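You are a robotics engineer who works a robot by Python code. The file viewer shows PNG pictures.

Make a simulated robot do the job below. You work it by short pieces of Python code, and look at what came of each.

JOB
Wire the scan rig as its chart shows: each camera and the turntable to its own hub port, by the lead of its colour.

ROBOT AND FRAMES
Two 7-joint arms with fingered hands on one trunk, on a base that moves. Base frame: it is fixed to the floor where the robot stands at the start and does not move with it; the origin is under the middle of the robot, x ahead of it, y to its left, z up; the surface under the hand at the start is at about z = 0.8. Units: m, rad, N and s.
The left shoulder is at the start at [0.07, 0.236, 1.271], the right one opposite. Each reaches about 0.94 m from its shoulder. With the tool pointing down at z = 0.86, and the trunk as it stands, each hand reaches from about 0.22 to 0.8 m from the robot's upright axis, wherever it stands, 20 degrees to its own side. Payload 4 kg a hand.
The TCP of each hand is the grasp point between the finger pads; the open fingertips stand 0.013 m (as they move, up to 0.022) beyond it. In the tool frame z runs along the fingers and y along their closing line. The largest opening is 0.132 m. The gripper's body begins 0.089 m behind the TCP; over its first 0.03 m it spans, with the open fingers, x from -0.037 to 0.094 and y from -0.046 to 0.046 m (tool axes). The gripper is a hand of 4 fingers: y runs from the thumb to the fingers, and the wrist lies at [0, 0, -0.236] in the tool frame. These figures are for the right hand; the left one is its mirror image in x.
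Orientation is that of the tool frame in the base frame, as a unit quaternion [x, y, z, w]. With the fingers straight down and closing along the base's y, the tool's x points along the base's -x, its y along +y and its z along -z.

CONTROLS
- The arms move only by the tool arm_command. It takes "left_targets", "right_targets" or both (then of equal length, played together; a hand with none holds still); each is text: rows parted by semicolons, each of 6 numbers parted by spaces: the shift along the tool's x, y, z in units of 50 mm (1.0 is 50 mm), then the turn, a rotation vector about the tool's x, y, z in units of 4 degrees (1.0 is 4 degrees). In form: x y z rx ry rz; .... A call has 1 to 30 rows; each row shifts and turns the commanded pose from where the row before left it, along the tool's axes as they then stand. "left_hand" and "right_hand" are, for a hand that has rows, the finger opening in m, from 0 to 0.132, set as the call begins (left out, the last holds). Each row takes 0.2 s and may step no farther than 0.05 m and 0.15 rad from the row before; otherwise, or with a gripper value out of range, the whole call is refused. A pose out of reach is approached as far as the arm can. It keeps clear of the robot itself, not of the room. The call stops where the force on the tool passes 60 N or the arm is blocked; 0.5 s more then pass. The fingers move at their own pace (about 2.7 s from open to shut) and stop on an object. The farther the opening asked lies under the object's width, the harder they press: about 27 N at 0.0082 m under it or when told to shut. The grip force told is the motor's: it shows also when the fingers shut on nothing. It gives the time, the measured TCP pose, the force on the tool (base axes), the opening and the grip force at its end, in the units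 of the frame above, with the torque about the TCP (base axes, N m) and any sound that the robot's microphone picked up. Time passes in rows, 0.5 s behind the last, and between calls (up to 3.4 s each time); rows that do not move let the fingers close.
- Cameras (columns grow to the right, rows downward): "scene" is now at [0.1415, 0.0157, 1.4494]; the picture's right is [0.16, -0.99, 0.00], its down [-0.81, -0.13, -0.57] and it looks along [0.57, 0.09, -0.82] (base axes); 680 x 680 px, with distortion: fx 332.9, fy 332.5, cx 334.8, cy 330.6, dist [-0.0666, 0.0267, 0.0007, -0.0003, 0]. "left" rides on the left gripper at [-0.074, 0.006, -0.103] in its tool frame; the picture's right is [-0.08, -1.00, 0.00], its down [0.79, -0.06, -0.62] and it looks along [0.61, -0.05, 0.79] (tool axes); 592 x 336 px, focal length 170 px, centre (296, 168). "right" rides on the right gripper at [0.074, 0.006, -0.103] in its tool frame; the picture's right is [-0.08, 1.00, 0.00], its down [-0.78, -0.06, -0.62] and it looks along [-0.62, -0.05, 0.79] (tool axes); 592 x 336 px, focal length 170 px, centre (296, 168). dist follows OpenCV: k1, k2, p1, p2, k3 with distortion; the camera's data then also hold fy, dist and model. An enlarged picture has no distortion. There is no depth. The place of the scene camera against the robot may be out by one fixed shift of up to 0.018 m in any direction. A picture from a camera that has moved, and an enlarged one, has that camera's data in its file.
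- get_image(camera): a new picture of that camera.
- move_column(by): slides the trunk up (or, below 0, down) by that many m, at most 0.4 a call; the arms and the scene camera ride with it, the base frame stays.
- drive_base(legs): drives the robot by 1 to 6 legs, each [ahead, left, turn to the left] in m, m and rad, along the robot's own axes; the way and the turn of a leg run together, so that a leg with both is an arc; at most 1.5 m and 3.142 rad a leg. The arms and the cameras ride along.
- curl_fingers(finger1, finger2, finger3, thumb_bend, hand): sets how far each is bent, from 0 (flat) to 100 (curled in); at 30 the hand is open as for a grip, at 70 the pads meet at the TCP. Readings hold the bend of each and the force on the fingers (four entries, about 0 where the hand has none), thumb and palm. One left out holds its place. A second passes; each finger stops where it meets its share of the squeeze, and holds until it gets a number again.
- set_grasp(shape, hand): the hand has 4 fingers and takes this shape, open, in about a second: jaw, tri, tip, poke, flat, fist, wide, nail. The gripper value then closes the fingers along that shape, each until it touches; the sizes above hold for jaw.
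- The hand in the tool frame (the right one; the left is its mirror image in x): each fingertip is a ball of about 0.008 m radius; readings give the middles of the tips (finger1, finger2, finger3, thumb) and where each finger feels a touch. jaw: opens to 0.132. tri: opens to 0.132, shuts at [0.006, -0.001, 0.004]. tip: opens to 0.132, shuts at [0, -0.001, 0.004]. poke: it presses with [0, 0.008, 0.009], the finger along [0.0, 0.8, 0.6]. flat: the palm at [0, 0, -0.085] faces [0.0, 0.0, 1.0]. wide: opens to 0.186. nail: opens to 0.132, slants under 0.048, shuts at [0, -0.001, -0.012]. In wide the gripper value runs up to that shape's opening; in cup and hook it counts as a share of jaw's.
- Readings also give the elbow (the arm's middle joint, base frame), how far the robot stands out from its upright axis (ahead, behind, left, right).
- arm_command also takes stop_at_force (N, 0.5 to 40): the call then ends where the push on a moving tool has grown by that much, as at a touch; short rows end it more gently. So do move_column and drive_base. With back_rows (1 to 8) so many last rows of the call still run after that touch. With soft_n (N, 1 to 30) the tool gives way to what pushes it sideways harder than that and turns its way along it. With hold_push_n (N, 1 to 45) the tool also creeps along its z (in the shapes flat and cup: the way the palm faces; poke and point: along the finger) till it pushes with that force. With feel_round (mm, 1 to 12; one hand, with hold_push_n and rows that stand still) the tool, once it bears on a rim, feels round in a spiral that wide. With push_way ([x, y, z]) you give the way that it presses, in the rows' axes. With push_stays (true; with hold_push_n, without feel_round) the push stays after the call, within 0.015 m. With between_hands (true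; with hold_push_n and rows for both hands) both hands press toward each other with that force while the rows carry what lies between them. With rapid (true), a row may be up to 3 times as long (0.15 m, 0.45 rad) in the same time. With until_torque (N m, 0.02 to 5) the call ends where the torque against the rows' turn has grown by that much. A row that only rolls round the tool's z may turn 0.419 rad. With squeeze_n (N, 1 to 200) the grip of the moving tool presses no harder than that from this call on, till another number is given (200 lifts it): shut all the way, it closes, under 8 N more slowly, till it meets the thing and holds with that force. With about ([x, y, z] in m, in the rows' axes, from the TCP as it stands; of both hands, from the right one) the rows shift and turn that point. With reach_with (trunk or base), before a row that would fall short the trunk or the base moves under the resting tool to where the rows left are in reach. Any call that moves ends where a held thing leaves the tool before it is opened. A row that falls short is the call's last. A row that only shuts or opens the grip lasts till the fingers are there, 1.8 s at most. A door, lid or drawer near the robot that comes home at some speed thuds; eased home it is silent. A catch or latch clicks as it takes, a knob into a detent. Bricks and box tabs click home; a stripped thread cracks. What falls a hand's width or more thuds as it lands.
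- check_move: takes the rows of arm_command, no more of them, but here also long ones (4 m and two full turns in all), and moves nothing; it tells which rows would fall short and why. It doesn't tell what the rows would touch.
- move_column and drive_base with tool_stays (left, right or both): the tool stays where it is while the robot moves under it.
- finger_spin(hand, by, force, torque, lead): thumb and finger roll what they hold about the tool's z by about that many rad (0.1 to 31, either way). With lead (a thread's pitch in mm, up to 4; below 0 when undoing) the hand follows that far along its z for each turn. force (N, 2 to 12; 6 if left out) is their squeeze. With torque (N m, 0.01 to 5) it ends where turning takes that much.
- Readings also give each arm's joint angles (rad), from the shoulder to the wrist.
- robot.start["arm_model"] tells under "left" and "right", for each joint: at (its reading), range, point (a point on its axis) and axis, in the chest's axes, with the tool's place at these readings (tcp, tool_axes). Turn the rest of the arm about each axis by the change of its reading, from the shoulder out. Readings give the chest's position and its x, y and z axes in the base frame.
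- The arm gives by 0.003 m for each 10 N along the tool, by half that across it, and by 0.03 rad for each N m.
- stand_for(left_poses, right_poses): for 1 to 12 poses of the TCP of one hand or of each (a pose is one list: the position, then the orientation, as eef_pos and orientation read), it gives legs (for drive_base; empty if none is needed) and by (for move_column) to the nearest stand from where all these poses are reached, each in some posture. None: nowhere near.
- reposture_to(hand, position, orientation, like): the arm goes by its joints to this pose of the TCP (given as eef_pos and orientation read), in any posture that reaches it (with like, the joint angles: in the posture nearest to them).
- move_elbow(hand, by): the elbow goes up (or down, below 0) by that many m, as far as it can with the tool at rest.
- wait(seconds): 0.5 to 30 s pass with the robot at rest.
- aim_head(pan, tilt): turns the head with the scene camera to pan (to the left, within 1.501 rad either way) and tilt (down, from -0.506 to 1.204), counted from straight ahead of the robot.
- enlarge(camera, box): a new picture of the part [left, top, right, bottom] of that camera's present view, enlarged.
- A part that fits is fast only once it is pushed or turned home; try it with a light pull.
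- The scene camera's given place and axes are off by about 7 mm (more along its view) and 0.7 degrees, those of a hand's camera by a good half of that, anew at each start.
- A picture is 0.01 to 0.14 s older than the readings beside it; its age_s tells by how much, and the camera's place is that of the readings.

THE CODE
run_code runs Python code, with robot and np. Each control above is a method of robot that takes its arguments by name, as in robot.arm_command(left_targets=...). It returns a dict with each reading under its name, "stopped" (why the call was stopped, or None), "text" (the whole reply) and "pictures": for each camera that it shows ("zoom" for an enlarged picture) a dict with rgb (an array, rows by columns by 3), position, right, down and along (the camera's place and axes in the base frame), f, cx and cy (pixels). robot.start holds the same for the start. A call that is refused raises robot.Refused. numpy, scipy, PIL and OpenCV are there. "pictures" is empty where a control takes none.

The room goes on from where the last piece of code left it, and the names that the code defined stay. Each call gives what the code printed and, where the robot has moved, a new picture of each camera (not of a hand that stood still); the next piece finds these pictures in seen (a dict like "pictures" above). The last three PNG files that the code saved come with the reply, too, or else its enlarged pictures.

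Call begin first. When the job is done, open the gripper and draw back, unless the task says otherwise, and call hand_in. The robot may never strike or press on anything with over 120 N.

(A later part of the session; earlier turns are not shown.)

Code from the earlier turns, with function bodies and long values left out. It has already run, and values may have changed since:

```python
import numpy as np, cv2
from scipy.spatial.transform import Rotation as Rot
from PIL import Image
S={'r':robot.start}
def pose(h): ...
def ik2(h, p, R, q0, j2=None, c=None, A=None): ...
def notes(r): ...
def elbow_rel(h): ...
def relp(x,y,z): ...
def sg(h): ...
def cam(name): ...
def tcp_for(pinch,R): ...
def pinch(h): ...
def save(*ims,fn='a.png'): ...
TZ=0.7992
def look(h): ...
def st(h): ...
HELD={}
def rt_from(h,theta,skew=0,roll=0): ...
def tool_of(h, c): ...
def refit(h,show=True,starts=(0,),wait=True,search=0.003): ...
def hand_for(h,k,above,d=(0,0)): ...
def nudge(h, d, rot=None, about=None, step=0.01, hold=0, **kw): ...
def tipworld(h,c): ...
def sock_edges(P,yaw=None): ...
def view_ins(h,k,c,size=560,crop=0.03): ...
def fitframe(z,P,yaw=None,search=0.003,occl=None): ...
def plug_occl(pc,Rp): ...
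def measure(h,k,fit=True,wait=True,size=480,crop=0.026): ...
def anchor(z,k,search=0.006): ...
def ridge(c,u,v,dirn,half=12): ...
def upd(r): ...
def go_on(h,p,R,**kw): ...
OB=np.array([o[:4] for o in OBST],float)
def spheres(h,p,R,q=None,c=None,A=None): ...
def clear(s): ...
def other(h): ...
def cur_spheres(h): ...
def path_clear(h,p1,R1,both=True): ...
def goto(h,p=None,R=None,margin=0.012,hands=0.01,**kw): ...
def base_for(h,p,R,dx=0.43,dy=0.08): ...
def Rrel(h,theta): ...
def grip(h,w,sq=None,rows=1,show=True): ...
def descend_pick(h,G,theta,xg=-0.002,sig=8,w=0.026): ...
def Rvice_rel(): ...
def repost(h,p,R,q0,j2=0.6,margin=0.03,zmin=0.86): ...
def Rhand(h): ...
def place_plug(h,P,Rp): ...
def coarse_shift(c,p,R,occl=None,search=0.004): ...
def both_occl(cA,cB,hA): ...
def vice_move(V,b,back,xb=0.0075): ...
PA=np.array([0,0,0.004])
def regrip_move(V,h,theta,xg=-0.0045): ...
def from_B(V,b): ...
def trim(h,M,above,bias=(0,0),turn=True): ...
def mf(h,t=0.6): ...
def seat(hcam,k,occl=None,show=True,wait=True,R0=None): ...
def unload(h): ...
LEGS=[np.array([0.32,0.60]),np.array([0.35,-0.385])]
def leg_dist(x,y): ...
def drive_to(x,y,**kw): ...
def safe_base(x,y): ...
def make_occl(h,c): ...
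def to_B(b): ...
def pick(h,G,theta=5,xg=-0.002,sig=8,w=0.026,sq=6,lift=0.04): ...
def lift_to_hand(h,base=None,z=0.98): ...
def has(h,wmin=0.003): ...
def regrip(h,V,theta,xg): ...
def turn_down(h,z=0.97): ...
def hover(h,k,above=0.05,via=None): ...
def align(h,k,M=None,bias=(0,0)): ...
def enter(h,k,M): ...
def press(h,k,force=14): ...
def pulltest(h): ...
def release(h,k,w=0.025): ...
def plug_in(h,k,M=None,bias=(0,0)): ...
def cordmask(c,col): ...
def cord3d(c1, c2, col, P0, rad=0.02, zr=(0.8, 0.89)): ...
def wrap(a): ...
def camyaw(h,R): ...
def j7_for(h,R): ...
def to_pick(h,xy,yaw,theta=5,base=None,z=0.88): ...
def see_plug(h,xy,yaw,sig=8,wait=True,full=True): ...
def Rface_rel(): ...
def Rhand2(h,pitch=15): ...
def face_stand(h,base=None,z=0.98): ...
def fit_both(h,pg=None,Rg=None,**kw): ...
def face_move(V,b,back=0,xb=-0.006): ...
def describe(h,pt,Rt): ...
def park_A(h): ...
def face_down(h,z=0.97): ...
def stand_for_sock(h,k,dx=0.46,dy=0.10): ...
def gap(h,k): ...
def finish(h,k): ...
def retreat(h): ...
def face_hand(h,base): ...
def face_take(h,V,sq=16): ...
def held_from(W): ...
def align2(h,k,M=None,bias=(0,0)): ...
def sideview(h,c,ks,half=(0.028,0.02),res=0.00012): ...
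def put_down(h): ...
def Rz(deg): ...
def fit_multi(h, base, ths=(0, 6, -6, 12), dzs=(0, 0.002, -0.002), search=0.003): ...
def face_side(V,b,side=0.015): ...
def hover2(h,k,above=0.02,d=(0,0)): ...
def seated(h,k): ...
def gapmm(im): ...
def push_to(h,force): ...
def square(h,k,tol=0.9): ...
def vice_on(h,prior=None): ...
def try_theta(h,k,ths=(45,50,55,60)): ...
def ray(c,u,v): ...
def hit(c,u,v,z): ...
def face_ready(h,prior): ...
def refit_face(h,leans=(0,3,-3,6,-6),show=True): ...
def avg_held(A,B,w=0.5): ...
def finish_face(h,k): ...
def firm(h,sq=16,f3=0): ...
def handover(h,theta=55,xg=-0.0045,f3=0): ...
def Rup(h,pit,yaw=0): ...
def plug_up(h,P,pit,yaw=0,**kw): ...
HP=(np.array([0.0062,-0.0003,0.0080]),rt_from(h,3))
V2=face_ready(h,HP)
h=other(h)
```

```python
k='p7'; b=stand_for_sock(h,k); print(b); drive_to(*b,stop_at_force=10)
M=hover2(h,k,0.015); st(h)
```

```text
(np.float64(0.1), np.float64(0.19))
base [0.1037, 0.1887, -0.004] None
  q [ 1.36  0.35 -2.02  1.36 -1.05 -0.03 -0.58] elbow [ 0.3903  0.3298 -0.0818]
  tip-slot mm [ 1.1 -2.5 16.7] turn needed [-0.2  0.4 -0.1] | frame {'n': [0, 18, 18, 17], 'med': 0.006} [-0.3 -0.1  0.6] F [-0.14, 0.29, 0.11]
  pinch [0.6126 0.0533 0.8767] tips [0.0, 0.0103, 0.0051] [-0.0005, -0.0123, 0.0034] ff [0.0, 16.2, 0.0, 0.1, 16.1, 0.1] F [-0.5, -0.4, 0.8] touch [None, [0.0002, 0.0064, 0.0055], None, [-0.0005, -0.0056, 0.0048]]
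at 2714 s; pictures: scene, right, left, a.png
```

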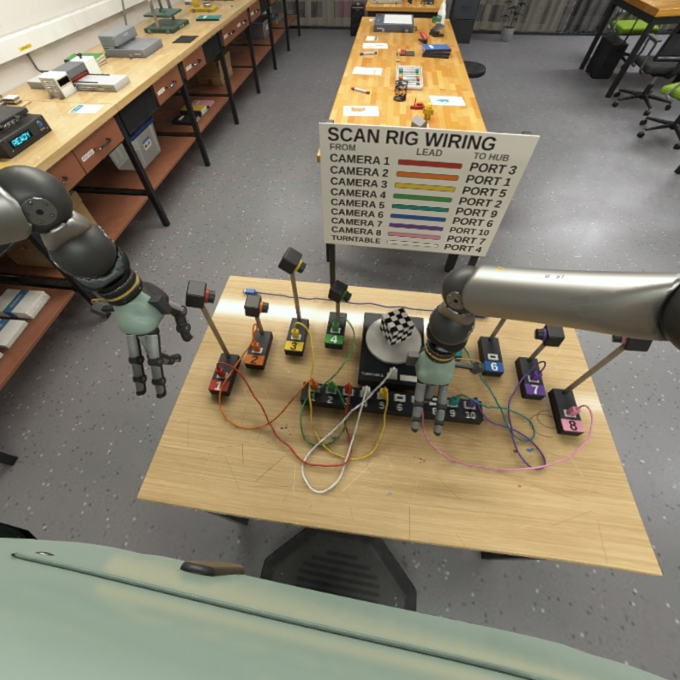

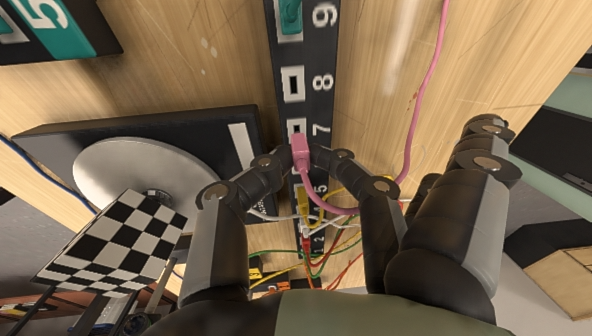

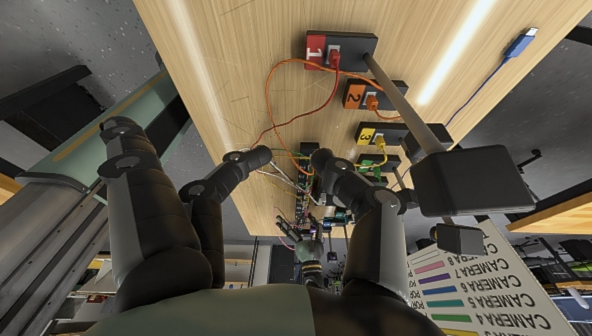

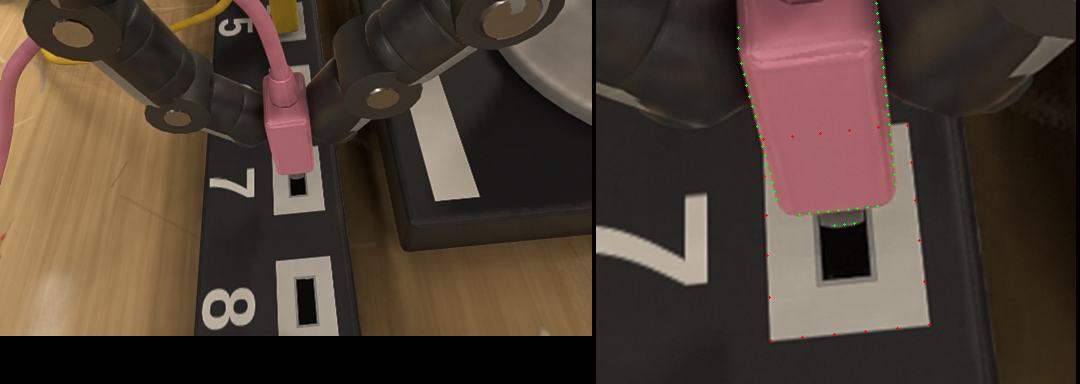

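```python
print(clear(cur_spheres('left'))); st('left')
goto('left',pose('left')[0]+[-0.07,0,0.02],margin=0.0); print(clear(cur_spheres('left')))
M=align2(h,k); M2=enter(h,k,M); save(M['im'],M2['im'])
```

```text
(np.float64(0.017522794886891215), 'head1', np.int64(6))
  pinch [0.5428 0.5423 1.0561] tips [-0.0006, 0.0232, 0.006] [-0.0002, -0.0237, 0.0041] ff [0.1, 0.1, 0.0, 0.1, 0.1, 0.0] F [-0.3, 0.0, -0.2] touch None
(np.float64(0.09115813507951043), 'head1', np.int64(6))
  tip-slot mm [ 0.9 -2.  16.5] turn needed [-0.1  0.4 -0.1] | frame {'n': [0, 18, 18, 16], 'med': 0.008} [-0.3 -0.1  0.5] F [0.04, 0.21, 0.08]
  tip-slot mm [-0.5  0.2 10.2] turn needed [ 0.1  0.2 -0.2] | frame {'n': [0, 18, 18, 13], 'med': 0.012} [-0.7 -0.1  0.5] F [0.42, -0.14, -0.25]
  tip-slot mm [ 0.4 -0.6  2.4] turn needed [ 0.1 -0.   0.1] | frame {'n': [0, 16, 18, 15], 'med': 0.01} [-2.1 -0.7  0.4] F [0.34, 0.01, 0.0]
  tip-slot mm [ 0.3 -0.5  2.4] turn needed [ 0.1 -0.   0.1] | frame {'n': [0, 16, 18, 15], 'med': 0.01} [-2.1 -0.7  0.4] F [0.18, 0.45, -0.33]
  tip-slot mm [0.4 0.3 2.5] turn needed [0.1 0.  0.3] | frame {'n': [0, 17, 18, 16], 'med': 0.008} [-0.1  1.1  0.5] F [0.25, 0.33, 0.03]
  tip-slot mm [ 0.3 -0.1 -2.9] turn needed [0.1 0.  0.2] | frame {'n': [0, 14, 18, 15], 'med': 0.007} [-0.8  0.5  1. ] F [-0.71, 0.47, -0.26]
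at 2723 s; pictures: scene, right, left, a.png
```

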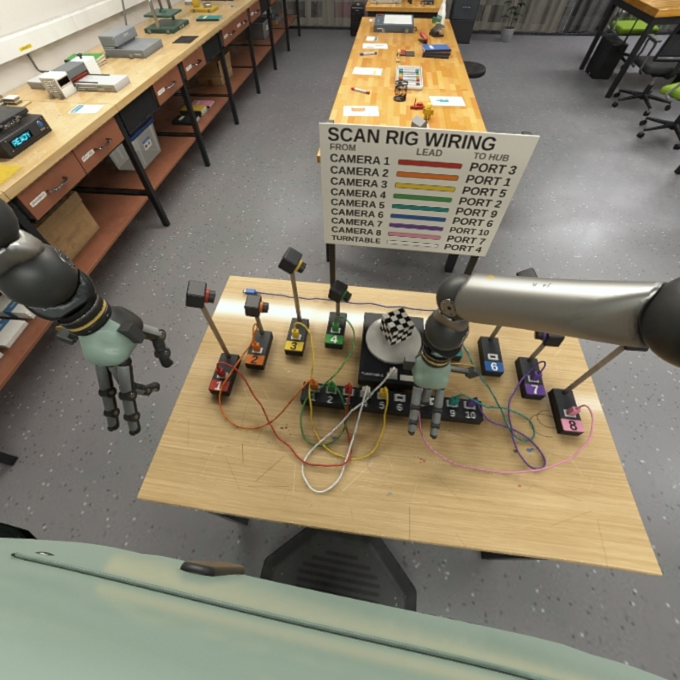

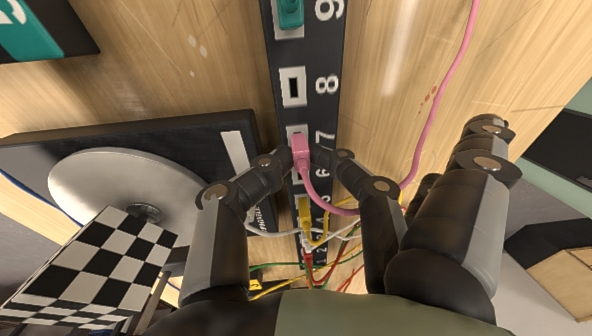

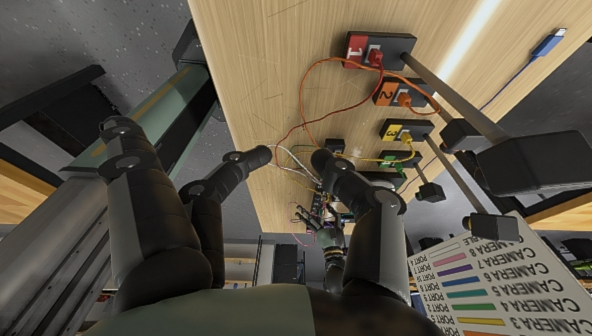

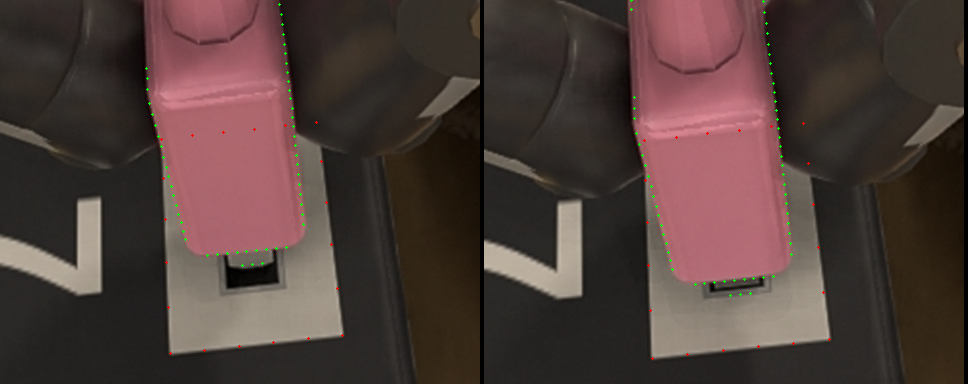

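```python
finish_face(h,k)
```

```text
tip-slot mm [  0.9   0.6 -11.3] turn needed [0.2 0.  0.2] | frame {'n': [0, 11, 18, 14], 'med': 0.006} [-0.8 -0.   0.1] F [-1.15, -0.7, 14.63]
  pull [-1.21  0.54 -2.12]
  gap 1.0 F [-3.38 -1.4  13.8 ]
  gap after release 1.0
at 2750 s; pictures: scene, right, a.png
```

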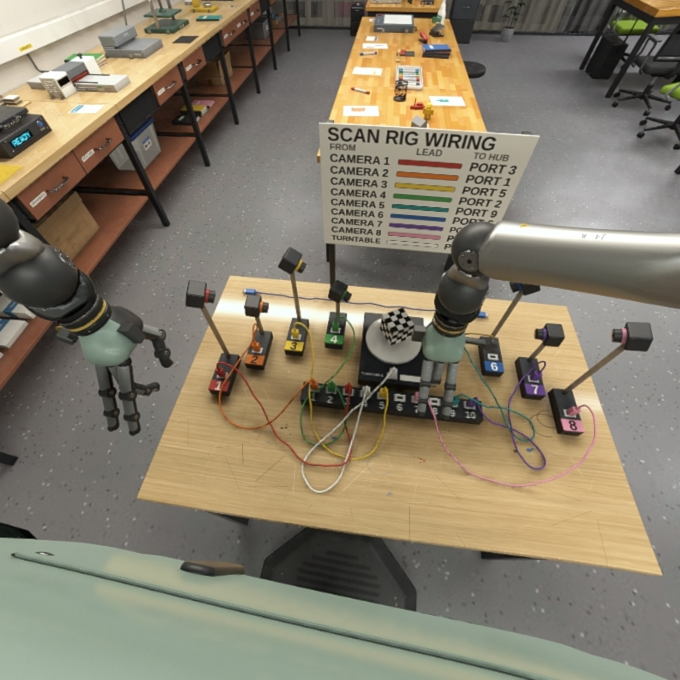

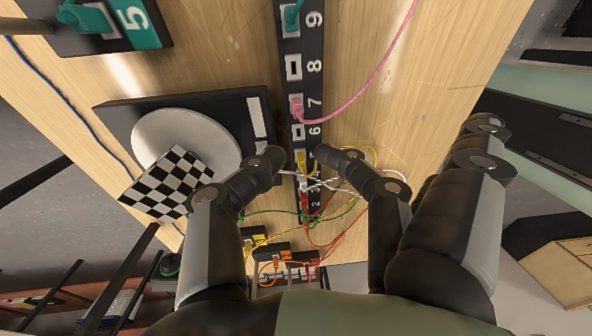

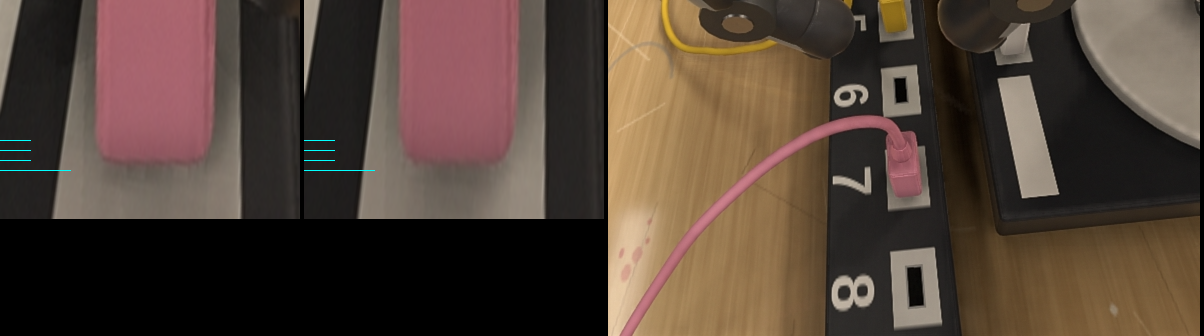

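```python
retreat(h); goto(h,relp(0.40,-0.25,1.03))
import linecache
ks=sorted([k_ for k_ in linecache.cache if str(k_).startswith('code')],key=lambda s:int(s[4:])); print(len(ks),ks[-3:])
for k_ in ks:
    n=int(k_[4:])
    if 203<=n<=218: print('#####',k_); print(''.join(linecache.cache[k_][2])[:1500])
```

```text
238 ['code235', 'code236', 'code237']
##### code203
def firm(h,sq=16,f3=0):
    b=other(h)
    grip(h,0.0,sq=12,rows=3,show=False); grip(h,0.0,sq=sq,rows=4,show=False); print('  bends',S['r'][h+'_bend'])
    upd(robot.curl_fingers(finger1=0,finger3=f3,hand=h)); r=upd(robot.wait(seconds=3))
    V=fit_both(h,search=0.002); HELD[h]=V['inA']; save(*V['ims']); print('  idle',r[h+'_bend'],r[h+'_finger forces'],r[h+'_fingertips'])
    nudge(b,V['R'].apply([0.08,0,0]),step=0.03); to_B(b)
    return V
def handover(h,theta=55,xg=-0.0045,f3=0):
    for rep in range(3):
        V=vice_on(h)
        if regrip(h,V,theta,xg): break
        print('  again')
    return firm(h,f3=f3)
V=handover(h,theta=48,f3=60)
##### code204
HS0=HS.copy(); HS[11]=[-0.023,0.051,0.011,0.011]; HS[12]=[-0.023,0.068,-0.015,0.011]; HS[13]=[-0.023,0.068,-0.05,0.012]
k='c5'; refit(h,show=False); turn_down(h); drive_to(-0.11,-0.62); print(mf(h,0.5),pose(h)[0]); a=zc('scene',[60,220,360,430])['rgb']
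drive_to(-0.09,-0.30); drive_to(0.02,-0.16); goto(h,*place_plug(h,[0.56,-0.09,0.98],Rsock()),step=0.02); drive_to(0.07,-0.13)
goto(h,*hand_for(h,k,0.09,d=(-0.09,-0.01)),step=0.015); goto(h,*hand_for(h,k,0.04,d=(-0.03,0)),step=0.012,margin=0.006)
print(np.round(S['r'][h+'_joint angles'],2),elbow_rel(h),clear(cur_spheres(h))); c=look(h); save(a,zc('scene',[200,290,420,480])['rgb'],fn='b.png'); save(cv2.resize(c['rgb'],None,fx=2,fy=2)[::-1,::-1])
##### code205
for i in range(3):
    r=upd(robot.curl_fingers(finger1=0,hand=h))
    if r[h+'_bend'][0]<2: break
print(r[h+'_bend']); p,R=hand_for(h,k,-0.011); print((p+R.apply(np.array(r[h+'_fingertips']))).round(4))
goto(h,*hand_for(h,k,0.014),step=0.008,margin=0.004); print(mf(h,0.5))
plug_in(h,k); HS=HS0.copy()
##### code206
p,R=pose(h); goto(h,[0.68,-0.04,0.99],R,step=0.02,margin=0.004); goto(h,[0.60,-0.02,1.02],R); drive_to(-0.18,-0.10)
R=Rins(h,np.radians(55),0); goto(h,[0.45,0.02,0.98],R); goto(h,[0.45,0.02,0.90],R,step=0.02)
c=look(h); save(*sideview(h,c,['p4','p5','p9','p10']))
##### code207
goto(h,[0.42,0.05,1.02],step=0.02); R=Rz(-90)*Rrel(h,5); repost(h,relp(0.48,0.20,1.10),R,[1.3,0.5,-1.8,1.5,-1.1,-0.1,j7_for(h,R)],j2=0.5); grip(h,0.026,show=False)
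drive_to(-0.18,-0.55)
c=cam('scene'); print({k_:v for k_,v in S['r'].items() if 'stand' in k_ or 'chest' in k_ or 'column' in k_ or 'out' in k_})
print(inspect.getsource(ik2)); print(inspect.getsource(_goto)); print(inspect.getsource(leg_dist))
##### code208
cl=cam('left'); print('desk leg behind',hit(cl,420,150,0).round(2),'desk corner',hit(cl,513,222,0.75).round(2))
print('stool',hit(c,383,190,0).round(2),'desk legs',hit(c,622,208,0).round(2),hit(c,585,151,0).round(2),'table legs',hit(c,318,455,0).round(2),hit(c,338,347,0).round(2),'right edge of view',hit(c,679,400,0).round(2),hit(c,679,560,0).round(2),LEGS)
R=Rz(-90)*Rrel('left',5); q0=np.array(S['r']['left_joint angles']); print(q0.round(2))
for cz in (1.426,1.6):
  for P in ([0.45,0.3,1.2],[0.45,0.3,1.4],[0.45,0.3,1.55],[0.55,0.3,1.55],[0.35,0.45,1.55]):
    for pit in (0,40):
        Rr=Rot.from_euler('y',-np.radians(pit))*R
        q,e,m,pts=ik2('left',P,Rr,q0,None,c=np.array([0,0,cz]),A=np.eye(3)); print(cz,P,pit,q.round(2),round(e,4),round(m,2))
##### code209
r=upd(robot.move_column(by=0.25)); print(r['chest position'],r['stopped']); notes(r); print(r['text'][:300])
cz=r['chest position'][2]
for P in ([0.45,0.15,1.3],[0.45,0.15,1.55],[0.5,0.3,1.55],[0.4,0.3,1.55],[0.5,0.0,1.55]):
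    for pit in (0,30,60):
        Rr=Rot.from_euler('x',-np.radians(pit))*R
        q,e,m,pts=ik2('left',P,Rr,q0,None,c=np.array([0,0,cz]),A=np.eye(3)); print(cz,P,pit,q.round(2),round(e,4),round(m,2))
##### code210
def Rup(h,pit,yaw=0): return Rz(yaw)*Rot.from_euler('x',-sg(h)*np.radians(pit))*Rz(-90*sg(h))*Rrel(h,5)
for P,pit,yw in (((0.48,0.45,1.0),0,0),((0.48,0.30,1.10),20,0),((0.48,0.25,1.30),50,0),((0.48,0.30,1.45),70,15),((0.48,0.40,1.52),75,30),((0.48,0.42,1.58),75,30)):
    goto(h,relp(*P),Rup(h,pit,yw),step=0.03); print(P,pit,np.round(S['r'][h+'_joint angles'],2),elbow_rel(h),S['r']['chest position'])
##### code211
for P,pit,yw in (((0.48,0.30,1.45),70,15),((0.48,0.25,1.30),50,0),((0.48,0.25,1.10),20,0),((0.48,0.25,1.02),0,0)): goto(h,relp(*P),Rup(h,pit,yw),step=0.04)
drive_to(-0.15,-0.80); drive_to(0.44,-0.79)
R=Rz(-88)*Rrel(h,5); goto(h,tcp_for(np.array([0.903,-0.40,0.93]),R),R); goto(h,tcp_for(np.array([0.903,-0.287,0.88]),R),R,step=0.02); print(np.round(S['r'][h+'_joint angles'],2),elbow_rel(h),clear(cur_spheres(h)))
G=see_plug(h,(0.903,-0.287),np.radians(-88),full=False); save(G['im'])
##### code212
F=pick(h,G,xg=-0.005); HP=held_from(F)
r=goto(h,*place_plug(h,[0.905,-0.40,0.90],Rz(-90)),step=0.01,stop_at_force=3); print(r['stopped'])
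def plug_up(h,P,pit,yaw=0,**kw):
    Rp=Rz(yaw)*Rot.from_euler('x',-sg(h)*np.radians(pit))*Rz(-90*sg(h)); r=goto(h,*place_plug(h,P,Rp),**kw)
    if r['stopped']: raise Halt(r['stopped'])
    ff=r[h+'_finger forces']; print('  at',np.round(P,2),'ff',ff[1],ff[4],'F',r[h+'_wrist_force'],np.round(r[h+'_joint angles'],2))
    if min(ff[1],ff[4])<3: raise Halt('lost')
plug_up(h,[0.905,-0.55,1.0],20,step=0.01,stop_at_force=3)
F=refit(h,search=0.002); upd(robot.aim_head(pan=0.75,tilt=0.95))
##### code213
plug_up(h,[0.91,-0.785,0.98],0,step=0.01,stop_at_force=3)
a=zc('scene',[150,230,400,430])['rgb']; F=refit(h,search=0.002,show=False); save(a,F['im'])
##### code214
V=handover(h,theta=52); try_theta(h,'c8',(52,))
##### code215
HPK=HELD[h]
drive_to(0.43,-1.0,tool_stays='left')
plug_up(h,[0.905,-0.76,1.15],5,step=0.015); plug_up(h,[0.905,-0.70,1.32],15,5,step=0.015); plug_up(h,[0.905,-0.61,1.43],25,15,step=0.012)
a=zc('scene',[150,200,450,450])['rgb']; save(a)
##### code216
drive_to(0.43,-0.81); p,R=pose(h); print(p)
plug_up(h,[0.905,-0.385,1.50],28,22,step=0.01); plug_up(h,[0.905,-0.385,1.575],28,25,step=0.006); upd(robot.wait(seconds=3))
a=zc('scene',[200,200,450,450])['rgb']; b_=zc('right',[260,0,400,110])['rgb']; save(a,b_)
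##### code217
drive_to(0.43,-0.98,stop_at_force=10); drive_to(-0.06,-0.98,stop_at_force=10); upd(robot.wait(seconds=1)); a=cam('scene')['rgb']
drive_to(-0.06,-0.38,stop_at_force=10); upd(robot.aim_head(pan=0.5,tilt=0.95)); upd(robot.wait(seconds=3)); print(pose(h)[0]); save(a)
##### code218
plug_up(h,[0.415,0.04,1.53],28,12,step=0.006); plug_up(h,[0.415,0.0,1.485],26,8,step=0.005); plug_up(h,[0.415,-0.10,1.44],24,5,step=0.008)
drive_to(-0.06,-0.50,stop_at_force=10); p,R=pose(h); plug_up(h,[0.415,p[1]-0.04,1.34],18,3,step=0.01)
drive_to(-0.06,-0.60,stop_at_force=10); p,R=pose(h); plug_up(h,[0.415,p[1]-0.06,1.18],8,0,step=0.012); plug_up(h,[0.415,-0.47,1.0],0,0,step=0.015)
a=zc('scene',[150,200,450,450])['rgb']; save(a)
at 2753 s; pictures: scene, right
```

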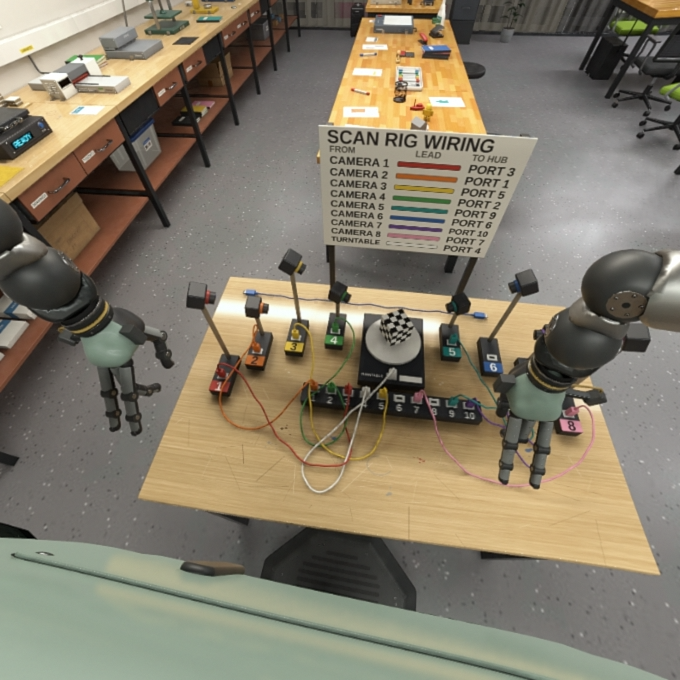

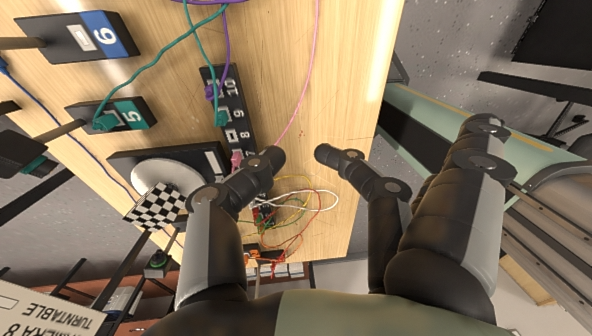

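```python
print(LEGS)
print({k_:v for k_,v in S['r'].items() if 'stand' in k_ or 'out' in k_ or 'elbow' in k_})
drive_to(-0.10,0.19)
upd(robot.aim_head(pan=1.2,tilt=0.75)); c=cam('scene'); Image.fromarray(cv2.resize(c['rgb'],None,fx=1.6,fy=1.6)).save('b.png')
```

```text
[array([0.32, 0.6 ]), array([ 0.35 , -0.385])]
{'left_elbow': [0.2413, 0.7662, 1.4334], 'right_elbow': [0.4124, -0.3018, 1.4433], 'stands out': [0.487, 0.288, 0.652, 0.561], "right joints allow a turn about the tool's z of": [3.316, -2.618], 'right hand out of reach, approached as far as the arm can': 'row 1', "left joints allow a turn about the tool's z of": [2.094, -3.84], 'left hand out of reach, approached as far as the arm can': "row 4 (row 4: the arm would meet the robot's body; short by 0.02 m and 0.0 rad)"}
base [-0.0984, 0.1885, -0.006] None
at 2757 s; pictures: scene, right, left, b.png
```

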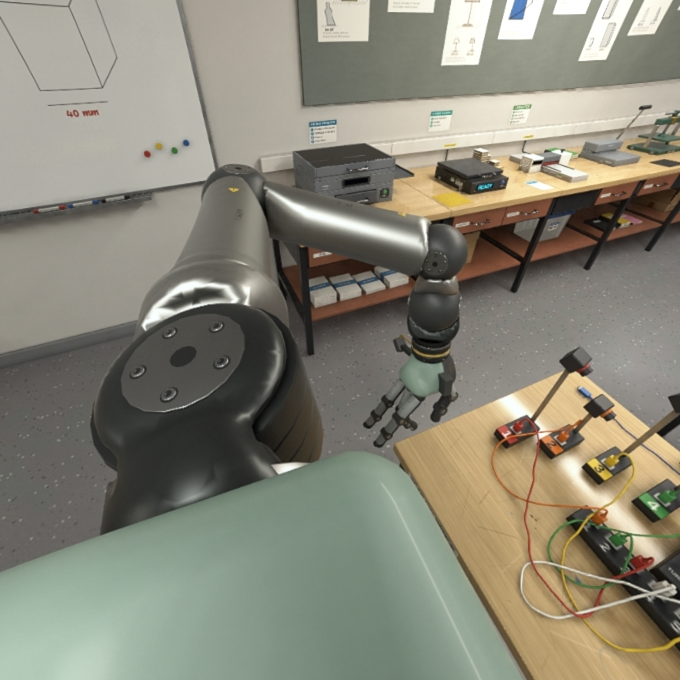

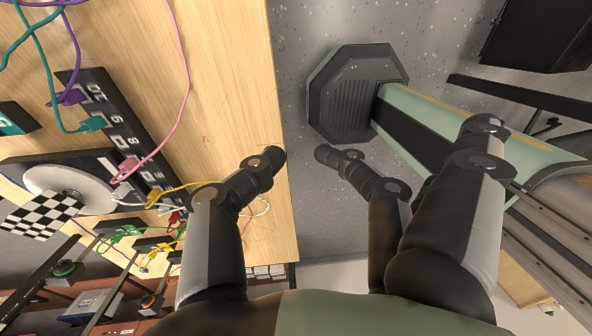

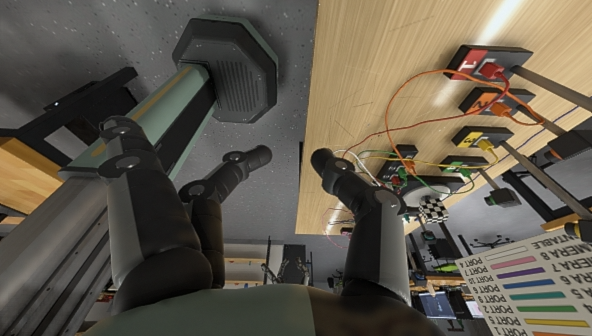

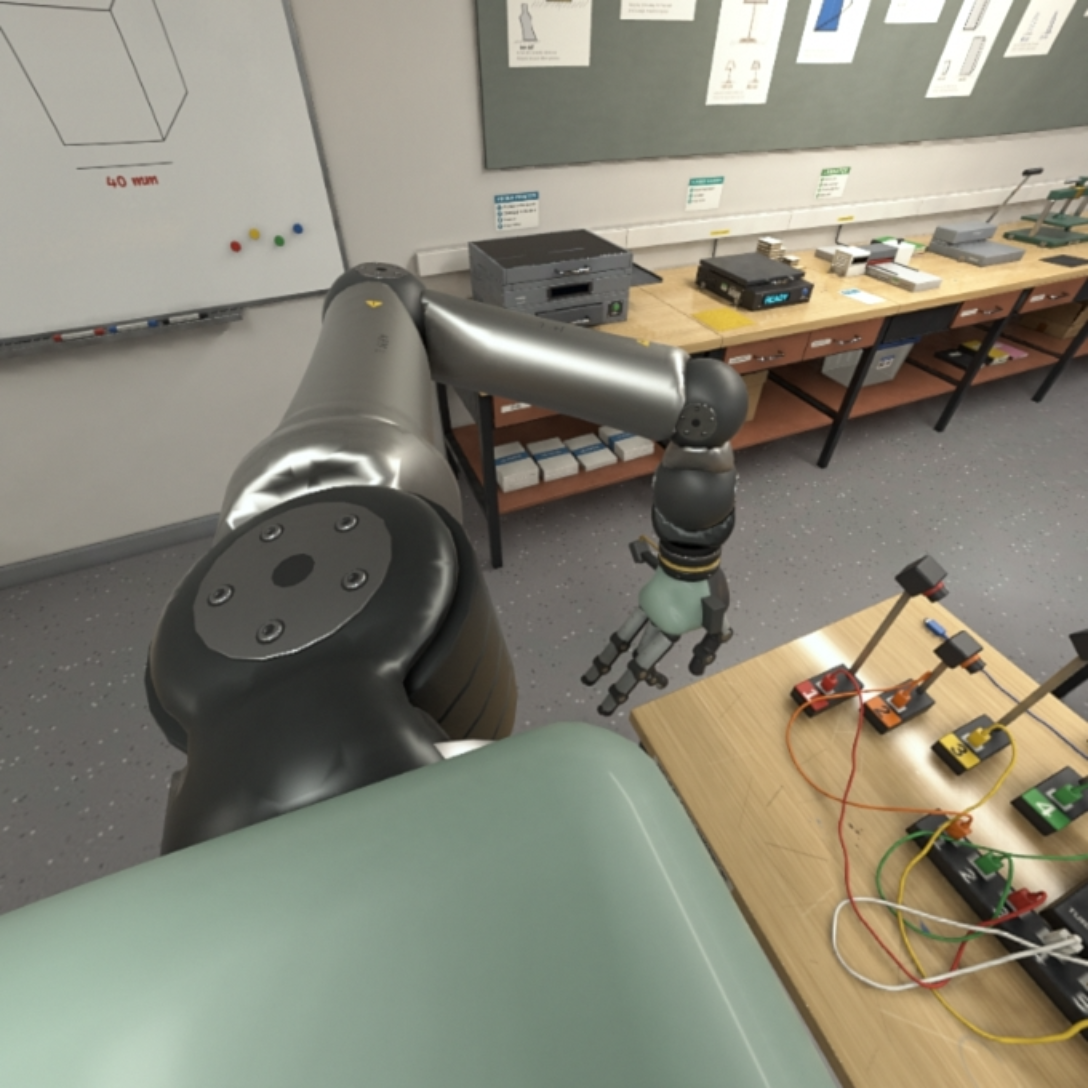

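```python
for nm,u,v,z in (('bench leg1',311,353,0),('leg2',514,291,0),('leg3',587,268,0),('wall foot',10,366,0),('wall foot2',130,338,0),('top edge a',450,216,0.9),('top edge b',640,178,0.9),('top edge a',450,216,0.8),('top edge b',640,178,0.8),('printer front',393,200,0.9),('printer front l',315,192,0.9)):
    print(nm,hit(c,u,v,z).round(2))
# IK table for the right arm with the held-plug geometry
keep=HELD.get('right'); Rt=rt_from('right',50); HELD['right']=(PA-Rt.apply([-0.0045,0,0]),Rt)
q0=np.array([1.3,0.5,-1.8,1.5,-1.1,-0.1,0.5])
def Rpl(h,pit,yaw): return Rz(yaw)*Rot.from_euler('x',-sg(h)*np.radians(pit))*Rz(-90*sg(h))
for P,pit,yw in (((0.48,0,0.98),0,0),((0.48,-0.03,1.15),5,0),((0.48,-0.09,1.32),15,-5),((0.48,-0.18,1.43),25,-15),((0.48,-0.40,1.50),28,-22),((0.48,-0.42,1.575),28,-25)):
    p,R=place_plug('right',P,Rpl('right',pit,yw)); q,e,m,pts=ik2('right',p,R,q0,None,c=np.array([0,0,1.459]),A=np.eye(3)); q0=q; print(P,q.round(2),round(e,4),round(m,2))
HELD['right']=keep
print(OB if len(str(OB))<2500 else [o[0] for o in OB])
```

```text
bench leg1 [0.39 1.79 0.  ]
leg2 [2.14 1.85 0.  ]
leg3 [2.99 1.89 0.  ]
wall foot [-1.47  2.39  0.  ]
wall foot2 [-0.75  2.39  0.  ]
top edge a [1.11 1.6  0.9 ]
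top edge b [2.51 1.63 0.9 ]
top edge a [1.27 1.79 0.8 ]
top edge b [2.86 1.82 0.8 ]
printer front [0.95 1.89 0.9 ]
printer front l [0.59 2.17 0.9 ]
(0.48, 0, 0.98) [ 0.57  0.57 -0.87  1.53 -1.05 -0.02  2.01] 0.0 0.41
(0.48, -0.03, 1.15) [ 0.81  0.83 -0.91  1.88 -1.04  0.2   2.41] 0.0 0.42
(0.48, -0.09, 1.32) [ 0.77  0.98 -0.47  2.05 -1.13  0.43  2.67] 0.0 0.33
(0.48, -0.18, 1.43) [ 0.52  1.03  0.1   2.08 -1.19  0.57  2.83] 0.0001 0.17
(0.48, -0.4, 1.5) [-0.3   1.5   0.83  1.6  -1.15  1.1   2.56] 0.0 0.32
(0.48, -0.42, 1.575) [ 0.01  1.63  0.63  1.48 -1.19  1.15  2.63] 0.0 0.28
[[0.6574 0.5514 0.835  0.006 ]
 [0.6574 0.5514 0.847  0.006 ]
 [0.6574 0.5514 0.859  0.006 ]
 ...
 [0.945  0.31   0.98   0.012 ]
 [0.945  0.31   0.995  0.012 ]
 [0.945  0.31   1.01   0.012 ]]
at 2757 s; pictures: none, as the robot has not moved
```

```python
h='right'
drive_to(-0.18,0.19)
R=Rz(90)*Rrel(h,5); print(j7_for(h,R))
repost(h,relp(0.48,-0.20,1.10),R,[1.3,0.5,-1.8,1.5,-1.1,-0.1,j7_for(h,R)],j2=0.5); grip(h,0.026,show=False)
to_B('left')
r=upd(robot.move_column(by=0.05)); notes(r); print(r['chest position'])
upd(robot.aim_head(pan=0.9,tilt=0.9))
drive_to(-0.18,0.80)
print(S['r']['stands out'])
```

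```text
base [-0.1811, 0.1882, 0.004] None
2.300796326794897
  >> right hand out of reach, approached as far as the arm can: row 1
[-0.1753, 0.1914, 1.4601]
base [-0.1795, 0.8028, -0.006] None
[0.594, 0.288, 0.673, 0.537]
at 2774 s; pictures: scene, right, left
```

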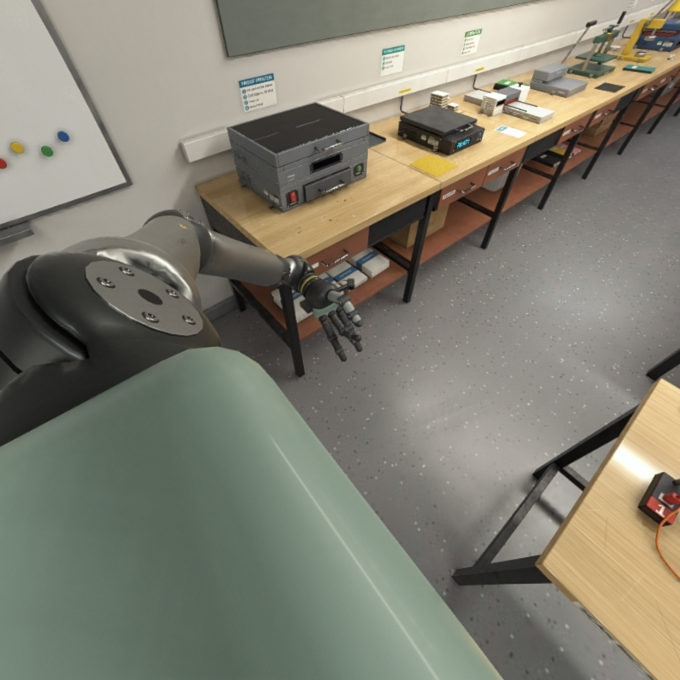

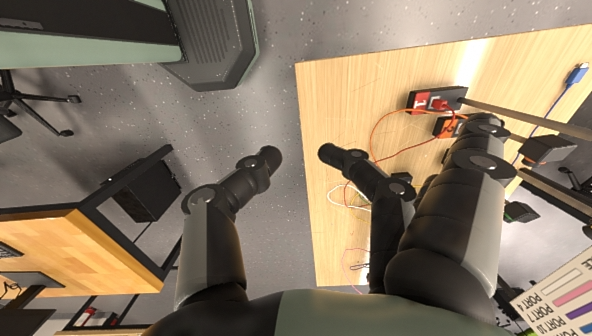

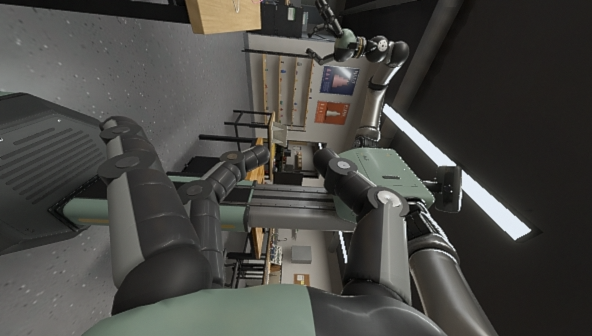

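```python
c=cam('scene')
f1=hit(c,300,375,0); print('leg',f1.round(3),hit(c,407,301,0).round(3),'table leg',hit(c,460,580,0).round(3),hit(c,535,476,0).round(3))
for zt in (0.8,0.85,0.9): print(zt,'corner',hit(c,297,258,zt).round(2),'edge',hit(c,441,181,zt).round(2),'printer foot',hit(c,283,211,zt).round(2),hit(c,366,176,zt).round(2))
s=cur_spheres('left'); print((s[np.argsort(-(s[:,1]+s[:,3]))[:8]]).round(3))
print('lowest',(s[np.argsort(s[:,2]-s[:,3])[:4]]).round(3))
```

```text
leg [0.379 1.78  0.   ] [1.264 1.81  0.   ] table leg [0.348 0.63  0.   ] [0.924 0.665 0.   ]
0.8 corner [0.45 1.77 0.8 ] edge [1.33 1.82 0.8 ] printer foot [0.58 2.08 0.8 ] [1.07 2.08 0.8 ]
0.85 corner [0.42 1.72 0.85] edge [1.24 1.76 0.85] printer foot [0.54 2.01 0.85] [1.01 2.01 0.85]
0.9 corner [0.39 1.66 0.9 ] edge [1.16 1.7  0.9 ] printer foot [0.5  1.93 0.9 ] [0.94 1.94 0.9 ]
[[0.244 1.434 1.074 0.048]
 [0.177 1.419 1.122 0.047]
 [0.147 1.406 1.156 0.047]
 [0.117 1.392 1.189 0.047]
 [0.087 1.379 1.223 0.047]
 [0.244 1.378 1.075 0.04 ]
 [0.058 1.366 1.257 0.047]
 [0.028 1.352 1.291 0.047]]
lowest [[0.266 1.208 0.974 0.011]
 [0.22  1.208 0.974 0.011]
 [0.266 1.228 0.987 0.011]
 [0.22  1.228 0.987 0.011]]
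at 2774 s; pictures: none, as the robot has not moved
```

```python
LEGS[0]=np.array([0.33,0.63])
upd(robot.aim_head(pan=-0.6,tilt=0.95))
drive_to(-0.15,1.06,stop_at_force=10); drive_to(0.44,1.06,stop_at_force=10)
R=Rz(90)*Rrel(h,5); goto(h,tcp_for(np.array([0.91,0.72,0.96]),R),R); goto(h,tcp_for(np.array([0.91,0.60,0.88]),R),R,step=0.02); print(np.round(S['r'][h+'_joint angles'],2),elbow_rel(h),clear(cur_spheres(h)))
c=look(h); save(cv2.resize(c['rgb'],None,fx=2,fy=2))
```

```text
base [-0.1529, 1.0563, 0.005] None
base [0.4422, 1.0593, 0.004] None
[ 1.36  1.01 -2.18  1.35 -0.74  0.12  1.97] [ 0.2632  0.5158 -0.0603] (np.float64(0.11456878034902346), 'head2', np.int64(6))
at 2800 s; pictures: scene, right, left, a.png
```

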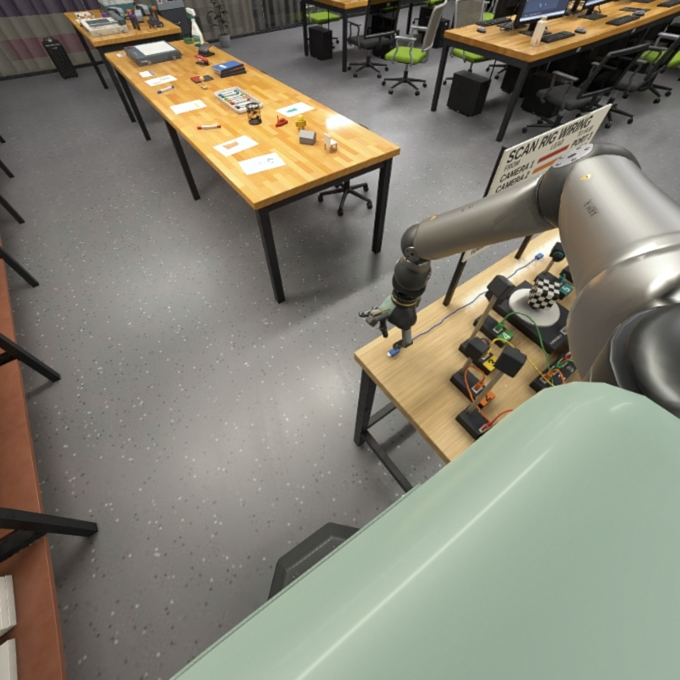

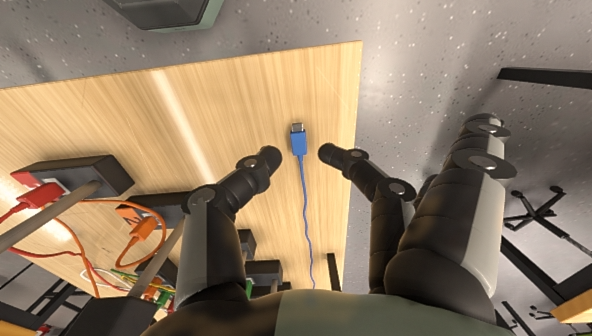

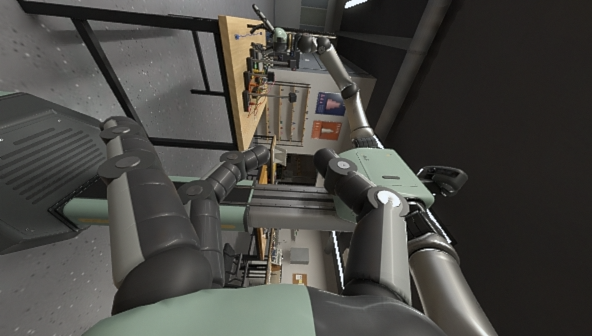

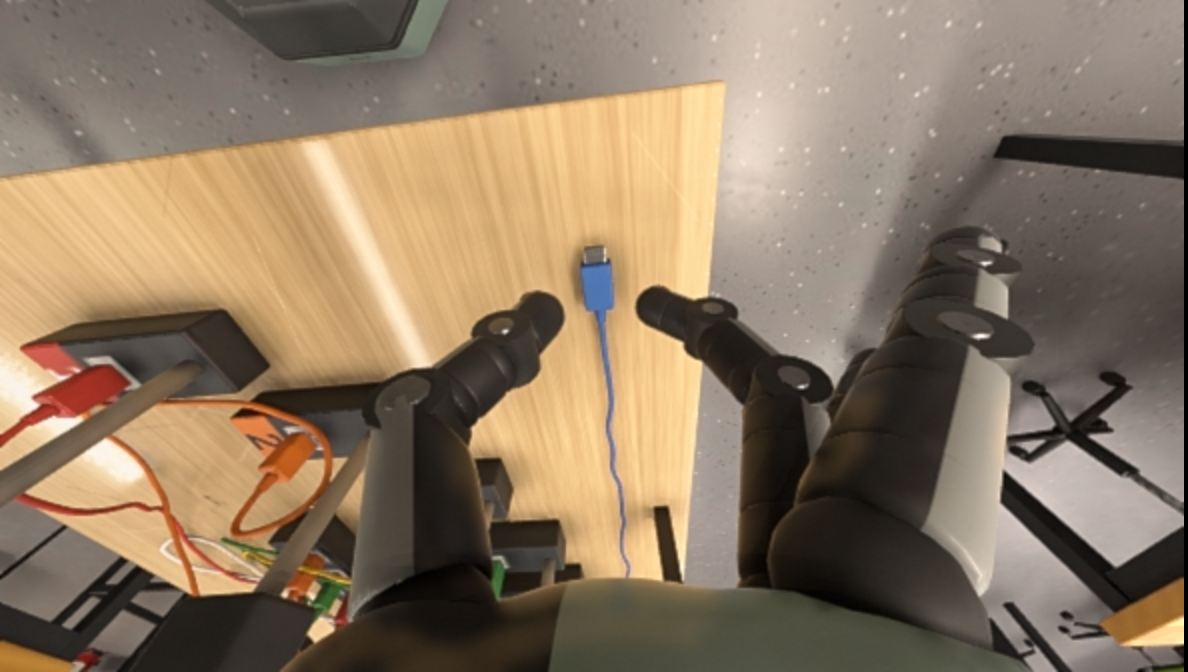

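```python
P=hit(c,298.5,143,TZ+0.011); print(P)
G=see_plug(h,P[:2],np.radians(91),full=False); save(G['im'],fn='b.png')
if G['sc']>0.6:
    F=pick(h,G,xg=-0.005); HP=held_from(F)
```

```text
[0.9086 0.5774 0.8102]
  plug [0.909  0.5752 0.8052] yaw 91.4 fit 76/100 0.112
  plug [0.9092 0.576  0.8052] yaw 91.4 fit 81/100 0.078
  touch True [-0.12 -0.23  0.53] None
  plug [0.9091 0.5724 0.8052] yaw 91.4 fit 58/102 0.114
  in tool [ 0.0015 -0.0007  0.0145] theta 5.1 skew 0.2 roll 0.2 tips (mm) [[-2.3, -21.4, 9.2], [-2.6, 22.8, 10.0]]
Traceback (most recent call last):
  File "code243", line 4, in <module>
    F=pick(h,G,xg=-0.005); HP=held_from(F)
  File "code82", line 14, in pick
    if zc_>0.0145: save(G2['im']); raise Halt('pinch too high %.4f'%zc_)
                                   ^^^^^^^^^^^^^^^^^^^^^^^^^^^^^^^^^^^^^
Halt: pinch too high 0.0163
at 2806 s; pictures: scene, right, b.png, a.png
```

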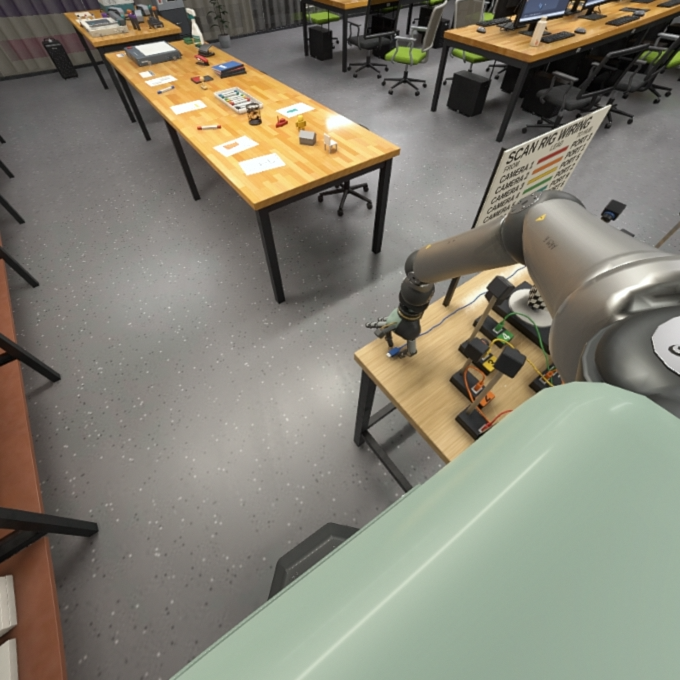

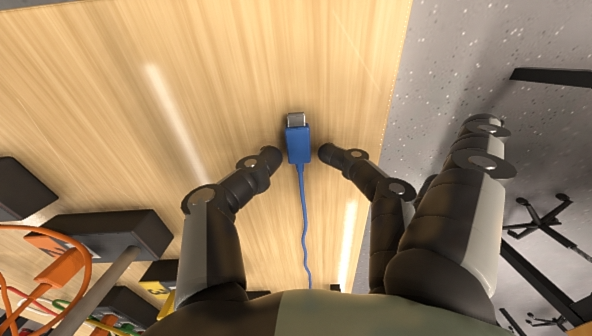

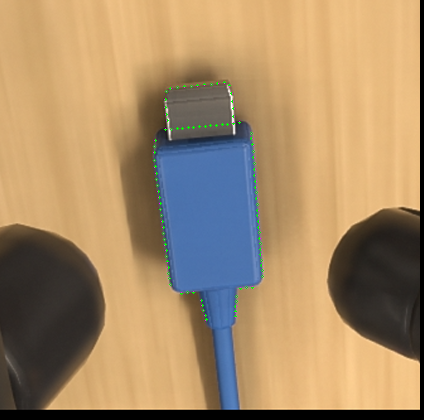

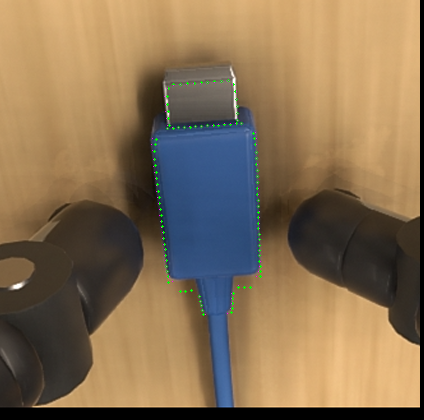

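```python
f0=mf(h,0.6); print(f0,pinch(h))
for i in range(8):
    nudge(h,[0,0,-0.0012],step=0.0012); f=mf(h,0.5); print(i,(pinch(h)[2]-TZ).round(4),(f-f0).round(2),S['r'][h+'_touch'])
    if f[2]-f0[2]>1.0 or pinch(h)[2]-TZ<0.008: break
G2=see_plug(h,(0.909,0.575),np.radians(91.4),full=True); save(G2['im'])
tp,tR=tool_of(h,G2['c']); describe(h,tR.inv().apply(G2['p']-tp),tR.inv()*G2['R'])
```

```text
[ 0.05 -0.1  -0.19] [0.9089 0.5708 0.8141]
0 0.0116 [-0.7  -0.73  2.13] [None, None, None, [-0.0062, -0.0249, 0.0134]]
  plug [0.9088 0.5759 0.8052] yaw 91.4 fit 75/102 0.097
   6dof [0.9088 0.5765 0.8061] [ 0.4 -3.7 91.5] 82/99 0.042
  in tool [0.0049 0.0001 0.0108] theta 5.0 skew 0.1 roll 0.1 tips (mm) [[-5.4, -20.6, 5.2], [-5.9, 23.3, 7.4]]
at 2809 s; pictures: scene, a.png
```

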